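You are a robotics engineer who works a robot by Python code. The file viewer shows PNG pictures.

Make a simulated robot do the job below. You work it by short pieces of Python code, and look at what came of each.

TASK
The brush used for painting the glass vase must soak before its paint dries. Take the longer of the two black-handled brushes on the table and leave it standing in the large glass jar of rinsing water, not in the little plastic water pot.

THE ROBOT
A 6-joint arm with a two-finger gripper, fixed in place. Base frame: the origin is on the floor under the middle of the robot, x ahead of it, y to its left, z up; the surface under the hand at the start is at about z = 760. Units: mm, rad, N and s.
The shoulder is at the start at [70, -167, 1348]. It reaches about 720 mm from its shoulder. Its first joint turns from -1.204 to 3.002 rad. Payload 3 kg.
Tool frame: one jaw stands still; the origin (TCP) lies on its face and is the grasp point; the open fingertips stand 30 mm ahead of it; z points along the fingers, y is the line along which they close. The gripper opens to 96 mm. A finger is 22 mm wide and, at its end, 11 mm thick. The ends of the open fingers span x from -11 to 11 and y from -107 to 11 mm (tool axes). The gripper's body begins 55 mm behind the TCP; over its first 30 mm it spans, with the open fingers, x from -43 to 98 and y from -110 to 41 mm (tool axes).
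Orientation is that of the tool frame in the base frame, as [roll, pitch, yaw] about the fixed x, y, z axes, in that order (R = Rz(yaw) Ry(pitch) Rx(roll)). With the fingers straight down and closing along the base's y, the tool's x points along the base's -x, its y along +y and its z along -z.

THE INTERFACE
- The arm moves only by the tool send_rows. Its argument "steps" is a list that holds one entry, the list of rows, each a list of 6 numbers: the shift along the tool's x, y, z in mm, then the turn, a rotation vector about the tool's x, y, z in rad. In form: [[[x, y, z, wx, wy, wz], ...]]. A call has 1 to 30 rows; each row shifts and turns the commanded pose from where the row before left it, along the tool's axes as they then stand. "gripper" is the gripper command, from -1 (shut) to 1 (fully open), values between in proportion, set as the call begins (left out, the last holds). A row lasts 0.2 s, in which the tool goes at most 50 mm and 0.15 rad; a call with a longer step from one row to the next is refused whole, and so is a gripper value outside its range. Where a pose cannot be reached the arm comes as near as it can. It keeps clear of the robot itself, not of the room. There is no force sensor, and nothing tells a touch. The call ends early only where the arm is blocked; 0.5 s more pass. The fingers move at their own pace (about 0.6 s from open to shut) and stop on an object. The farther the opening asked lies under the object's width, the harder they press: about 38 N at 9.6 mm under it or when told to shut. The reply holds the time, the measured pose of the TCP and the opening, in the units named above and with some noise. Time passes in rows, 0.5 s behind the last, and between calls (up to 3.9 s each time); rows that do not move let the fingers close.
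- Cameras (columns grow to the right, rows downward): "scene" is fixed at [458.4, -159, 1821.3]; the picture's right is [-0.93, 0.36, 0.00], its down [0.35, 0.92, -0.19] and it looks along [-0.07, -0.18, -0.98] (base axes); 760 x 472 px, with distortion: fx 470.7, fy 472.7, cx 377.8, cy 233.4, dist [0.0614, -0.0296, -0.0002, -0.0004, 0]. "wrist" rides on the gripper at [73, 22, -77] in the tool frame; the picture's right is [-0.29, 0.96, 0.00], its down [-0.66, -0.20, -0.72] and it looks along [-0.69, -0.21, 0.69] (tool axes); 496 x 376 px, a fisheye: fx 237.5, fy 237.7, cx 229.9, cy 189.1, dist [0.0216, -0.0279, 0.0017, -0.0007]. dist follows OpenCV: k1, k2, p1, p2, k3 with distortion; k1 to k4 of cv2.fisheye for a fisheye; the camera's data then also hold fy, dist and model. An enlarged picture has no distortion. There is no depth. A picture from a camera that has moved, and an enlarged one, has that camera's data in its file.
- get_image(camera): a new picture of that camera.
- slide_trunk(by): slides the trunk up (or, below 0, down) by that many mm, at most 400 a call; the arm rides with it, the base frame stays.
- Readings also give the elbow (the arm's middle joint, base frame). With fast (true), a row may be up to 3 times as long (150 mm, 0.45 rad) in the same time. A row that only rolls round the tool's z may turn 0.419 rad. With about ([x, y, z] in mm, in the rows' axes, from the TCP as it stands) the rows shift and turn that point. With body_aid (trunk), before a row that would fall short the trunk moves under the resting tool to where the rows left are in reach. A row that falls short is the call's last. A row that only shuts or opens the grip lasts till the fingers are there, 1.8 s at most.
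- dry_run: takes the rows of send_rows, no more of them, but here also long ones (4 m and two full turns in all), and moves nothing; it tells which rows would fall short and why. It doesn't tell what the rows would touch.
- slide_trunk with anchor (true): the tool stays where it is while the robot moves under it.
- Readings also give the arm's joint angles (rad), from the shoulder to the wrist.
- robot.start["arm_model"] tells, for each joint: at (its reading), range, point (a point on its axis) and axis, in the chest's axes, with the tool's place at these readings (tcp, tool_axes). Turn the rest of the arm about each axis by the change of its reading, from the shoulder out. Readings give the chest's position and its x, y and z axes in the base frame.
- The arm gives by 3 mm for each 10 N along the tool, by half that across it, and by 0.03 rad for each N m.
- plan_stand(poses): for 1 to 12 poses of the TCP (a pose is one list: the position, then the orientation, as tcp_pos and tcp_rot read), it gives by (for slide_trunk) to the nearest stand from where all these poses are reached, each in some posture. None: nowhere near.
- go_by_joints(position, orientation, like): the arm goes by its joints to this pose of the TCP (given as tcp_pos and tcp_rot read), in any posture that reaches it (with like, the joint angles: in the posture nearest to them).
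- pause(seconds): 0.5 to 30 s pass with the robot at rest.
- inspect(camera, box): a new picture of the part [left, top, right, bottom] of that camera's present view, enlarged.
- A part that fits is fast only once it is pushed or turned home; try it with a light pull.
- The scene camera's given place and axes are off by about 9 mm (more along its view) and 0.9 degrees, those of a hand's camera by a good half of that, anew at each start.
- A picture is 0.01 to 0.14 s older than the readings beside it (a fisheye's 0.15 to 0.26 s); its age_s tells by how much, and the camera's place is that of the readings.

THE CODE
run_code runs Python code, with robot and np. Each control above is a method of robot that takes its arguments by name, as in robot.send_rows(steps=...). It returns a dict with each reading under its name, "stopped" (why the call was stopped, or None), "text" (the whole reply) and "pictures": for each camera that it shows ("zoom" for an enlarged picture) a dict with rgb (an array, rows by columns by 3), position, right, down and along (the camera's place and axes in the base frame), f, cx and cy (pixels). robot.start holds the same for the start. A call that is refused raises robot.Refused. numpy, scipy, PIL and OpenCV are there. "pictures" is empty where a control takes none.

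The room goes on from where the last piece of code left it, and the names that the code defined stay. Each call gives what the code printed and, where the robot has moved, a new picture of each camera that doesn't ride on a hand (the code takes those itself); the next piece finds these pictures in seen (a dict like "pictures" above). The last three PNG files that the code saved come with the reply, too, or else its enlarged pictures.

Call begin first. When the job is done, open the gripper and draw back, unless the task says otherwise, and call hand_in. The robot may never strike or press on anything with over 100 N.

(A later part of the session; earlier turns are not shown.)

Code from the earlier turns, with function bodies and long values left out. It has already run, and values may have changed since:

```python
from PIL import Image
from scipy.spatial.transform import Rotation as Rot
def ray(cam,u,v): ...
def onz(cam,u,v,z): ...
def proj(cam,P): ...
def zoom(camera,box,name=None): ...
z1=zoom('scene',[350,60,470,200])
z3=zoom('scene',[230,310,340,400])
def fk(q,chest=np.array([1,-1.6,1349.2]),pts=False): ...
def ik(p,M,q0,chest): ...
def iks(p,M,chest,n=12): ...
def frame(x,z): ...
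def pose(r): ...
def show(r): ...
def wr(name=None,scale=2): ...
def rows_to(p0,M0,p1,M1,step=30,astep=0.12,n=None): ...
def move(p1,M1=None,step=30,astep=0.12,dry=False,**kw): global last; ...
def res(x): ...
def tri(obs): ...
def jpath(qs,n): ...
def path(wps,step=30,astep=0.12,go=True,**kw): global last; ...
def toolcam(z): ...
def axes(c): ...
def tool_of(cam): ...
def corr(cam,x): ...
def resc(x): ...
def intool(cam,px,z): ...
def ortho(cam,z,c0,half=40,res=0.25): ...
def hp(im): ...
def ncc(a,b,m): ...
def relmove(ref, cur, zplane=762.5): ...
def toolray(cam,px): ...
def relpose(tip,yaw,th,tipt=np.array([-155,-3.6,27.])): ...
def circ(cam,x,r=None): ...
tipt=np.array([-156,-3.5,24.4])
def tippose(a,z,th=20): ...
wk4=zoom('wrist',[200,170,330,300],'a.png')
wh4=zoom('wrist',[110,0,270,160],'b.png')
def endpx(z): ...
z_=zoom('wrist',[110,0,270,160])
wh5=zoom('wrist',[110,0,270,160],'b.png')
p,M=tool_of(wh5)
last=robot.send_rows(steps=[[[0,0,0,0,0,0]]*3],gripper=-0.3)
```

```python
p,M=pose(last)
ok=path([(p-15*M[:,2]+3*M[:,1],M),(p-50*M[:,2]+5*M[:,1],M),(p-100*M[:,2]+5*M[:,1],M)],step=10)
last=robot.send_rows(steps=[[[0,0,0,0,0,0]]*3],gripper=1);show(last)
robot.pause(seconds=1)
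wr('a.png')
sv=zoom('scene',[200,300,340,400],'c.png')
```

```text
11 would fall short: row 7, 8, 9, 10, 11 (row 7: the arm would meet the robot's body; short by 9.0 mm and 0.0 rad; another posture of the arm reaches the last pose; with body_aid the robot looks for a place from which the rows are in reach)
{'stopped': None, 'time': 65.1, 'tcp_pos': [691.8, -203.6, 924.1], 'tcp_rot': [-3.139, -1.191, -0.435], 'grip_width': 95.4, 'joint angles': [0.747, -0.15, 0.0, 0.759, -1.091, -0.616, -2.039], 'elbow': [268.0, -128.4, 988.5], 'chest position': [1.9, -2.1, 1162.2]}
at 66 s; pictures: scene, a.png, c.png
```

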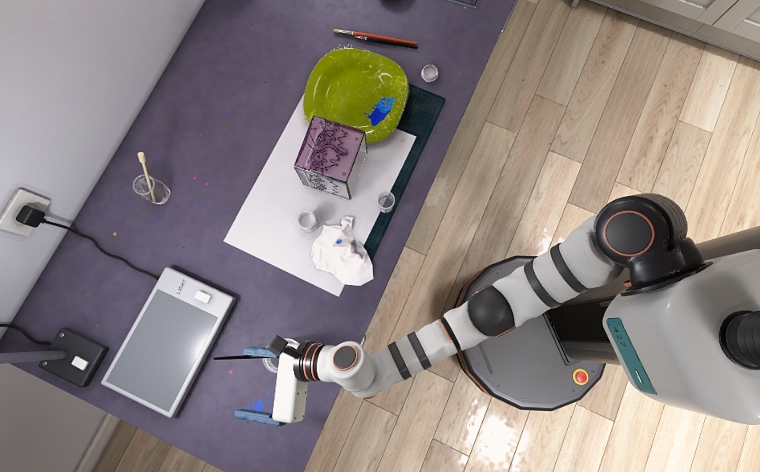

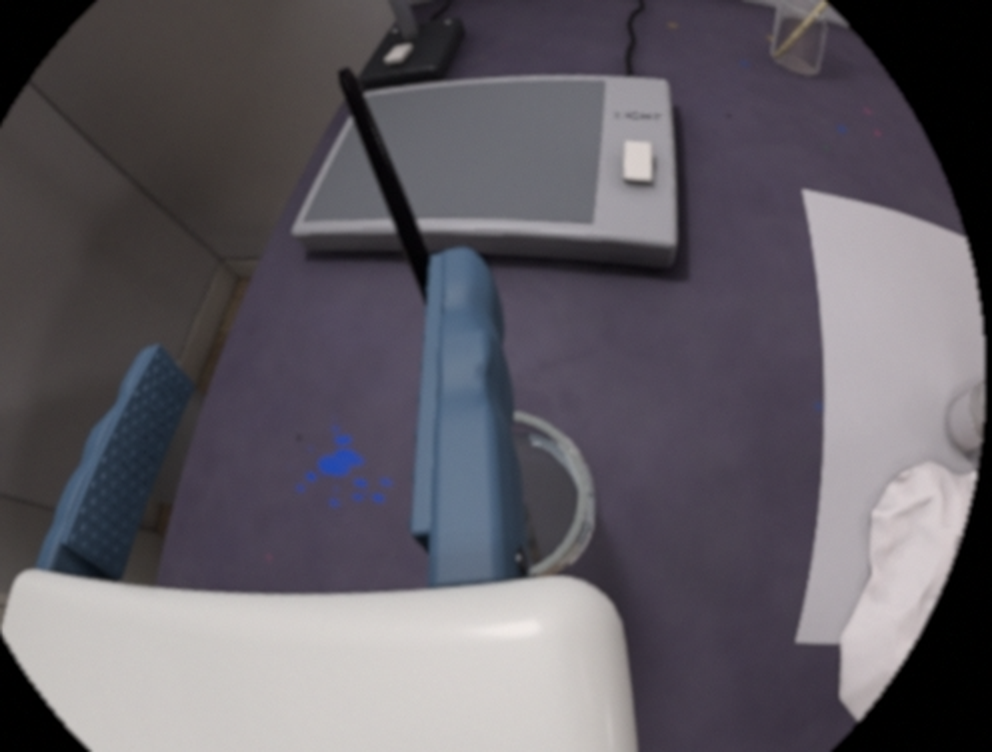

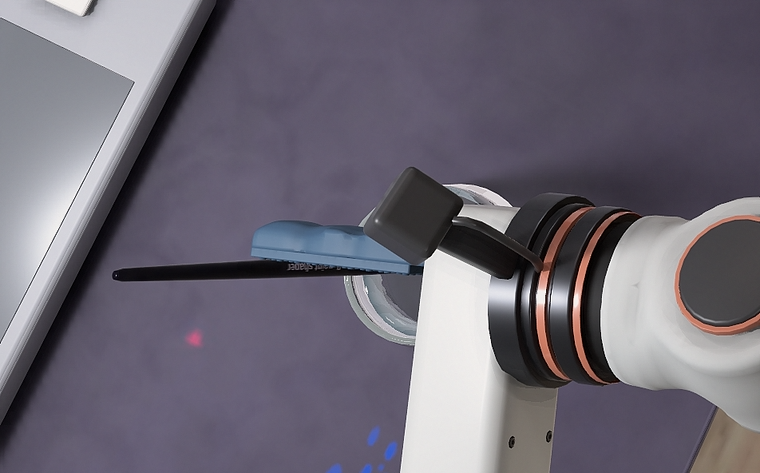

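```python
p,M=pose(last)
ok=path([(p-15*M[:,2]+5*M[:,1],M),(p-45*M[:,2]+15*M[:,1],M)],step=10)
if ok:
    last=robot.slide_trunk(by=110);show(last)
    p,M=pose(last)
    M2=Rot.from_rotvec([0,0,0.35]).as_matrix()@M
    ok=path([(p+np.array([-30,-130,0]),M2)],step=20)
robot.pause(seconds=1)
wz=wr('a.png')
sv=zoom('scene',[200,300,340,400],'c.png')
```

```text
6 every row is in reach
{'stopped': None, 'time': 67.6, 'tcp_pos': [648.2, -200.6, 938.9], 'tcp_rot': [-3.139, -1.191, -0.434], 'grip_width': 95.4, 'joint angles': [0.548, -0.218, 0.0, 1.171, -0.939, -0.738, -2.33], 'elbow': [227.6, -110.6, 956.6], 'chest position': [1.1, -1.9, 1162.0]}
{'stopped': None, 'time': 69.5, 'tcp_pos': [648.1, -200.4, 1048.1], 'tcp_rot': [-3.141, -1.191, -0.434], 'grip_width': 95.4, 'joint angles': [0.552, -0.22, 0.0, 1.169, -0.944, -0.74, -2.327], 'elbow': [229.5, -111.7, 1071.0], 'chest position': [1.7, -1.2, 1270.3]}
7 every row is in reach
{'stopped': None, 'time': 71.5, 'tcp_pos': [614.7, -328.7, 1051.3], 'tcp_rot': [-3.132, -1.198, -0.106], 'grip_width': 95.4, 'joint angles': [0.368, 0.302, 0.0, 1.562, 0.171, -0.737, -3.009], 'elbow': [184.2, -243.7, 1048.1], 'chest position': [1.5, -1.7, 1270.3]}
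at 73 s; pictures: scene, a.png, c.png
```

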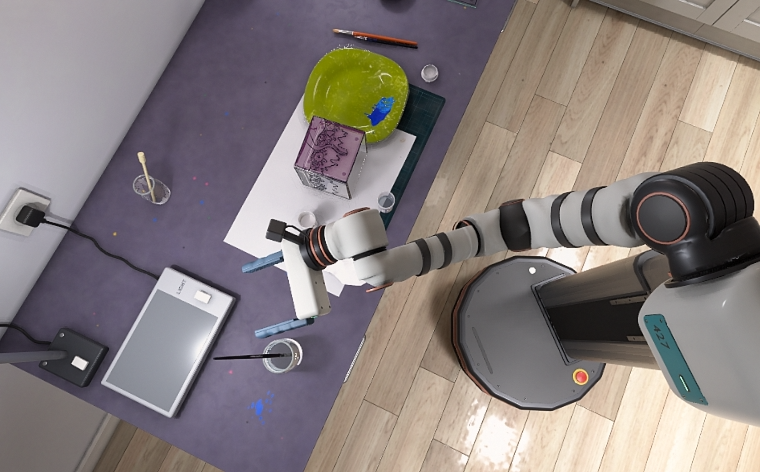

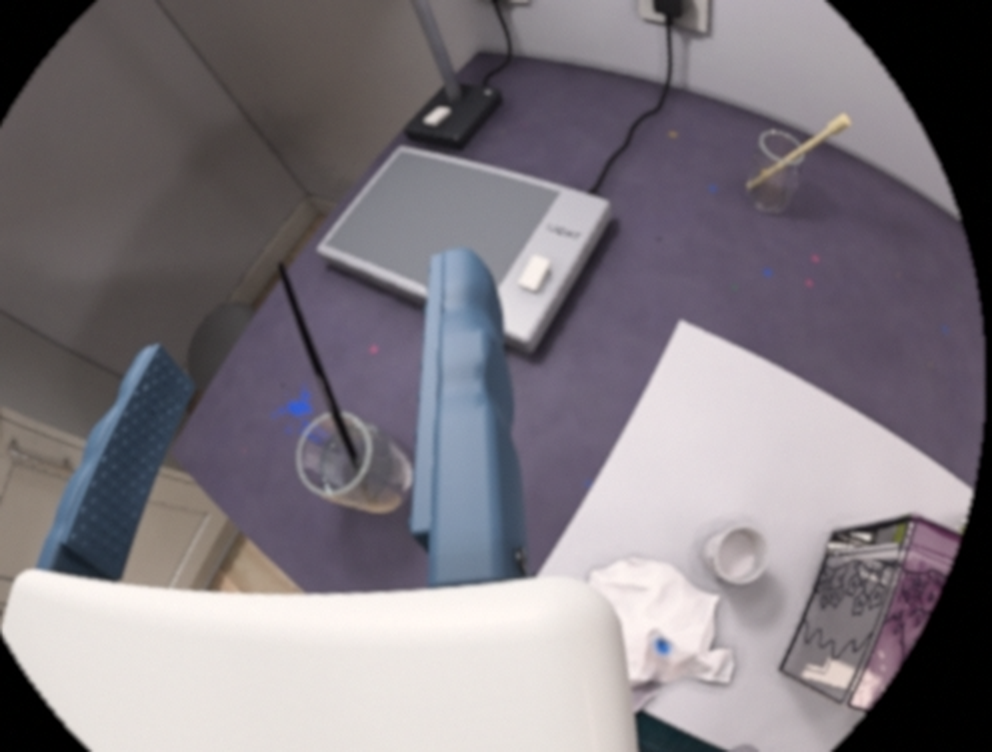

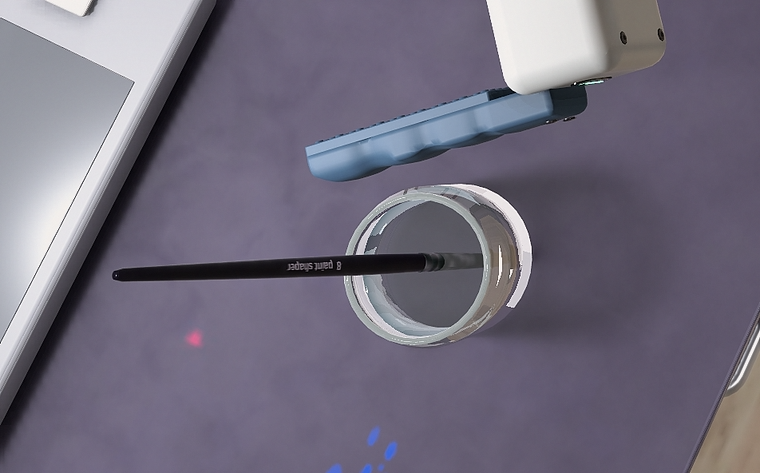

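```python
robot.pause(seconds=5)
zoom('wrist',[120,120,240,270],'a.png')
e1=zoom('scene',[350,60,470,200]);e3=zoom('scene',[230,310,340,400])
Image.fromarray(np.vstack([np.hstack([z1['rgb'],e1['rgb']]),np.hstack([z3['rgb'],e3['rgb']])])).save('b.png')
sv2=zoom('scene',[200,300,340,400],'c.png')
```

```text
at 78 s; pictures: scene, a.png, b.png, c.png
```

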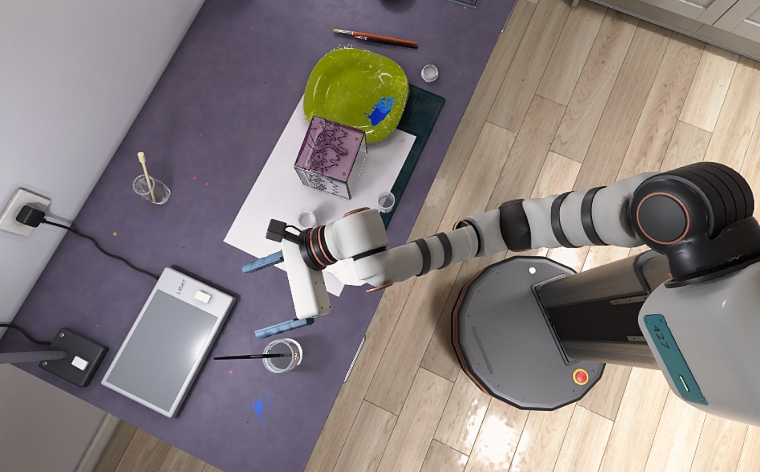

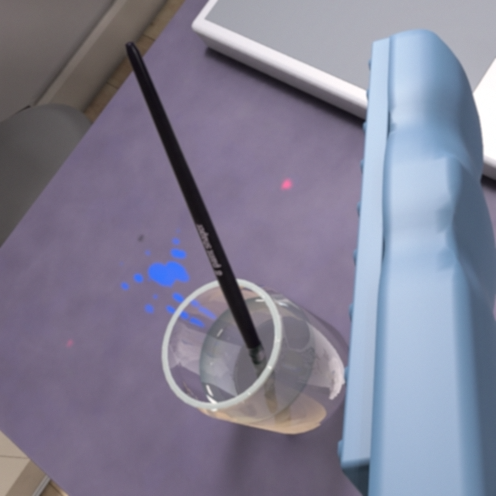

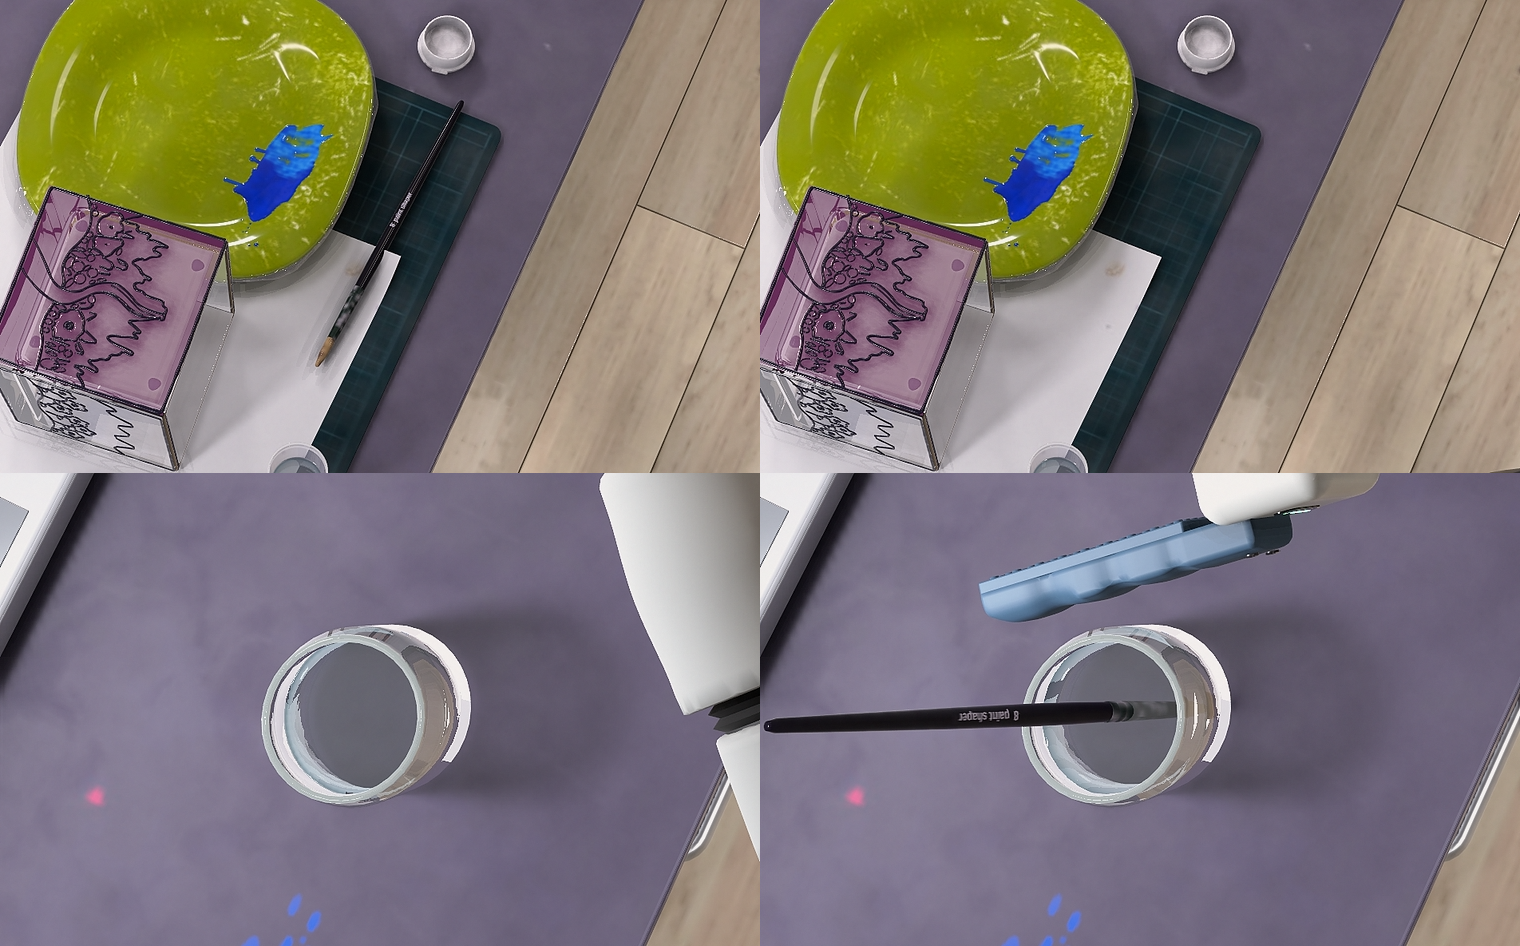

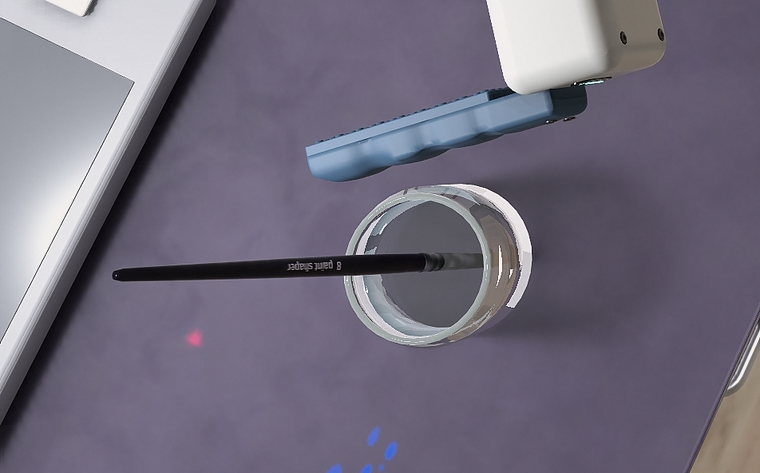

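Request:
hand_in()

```text
Handed in.
```

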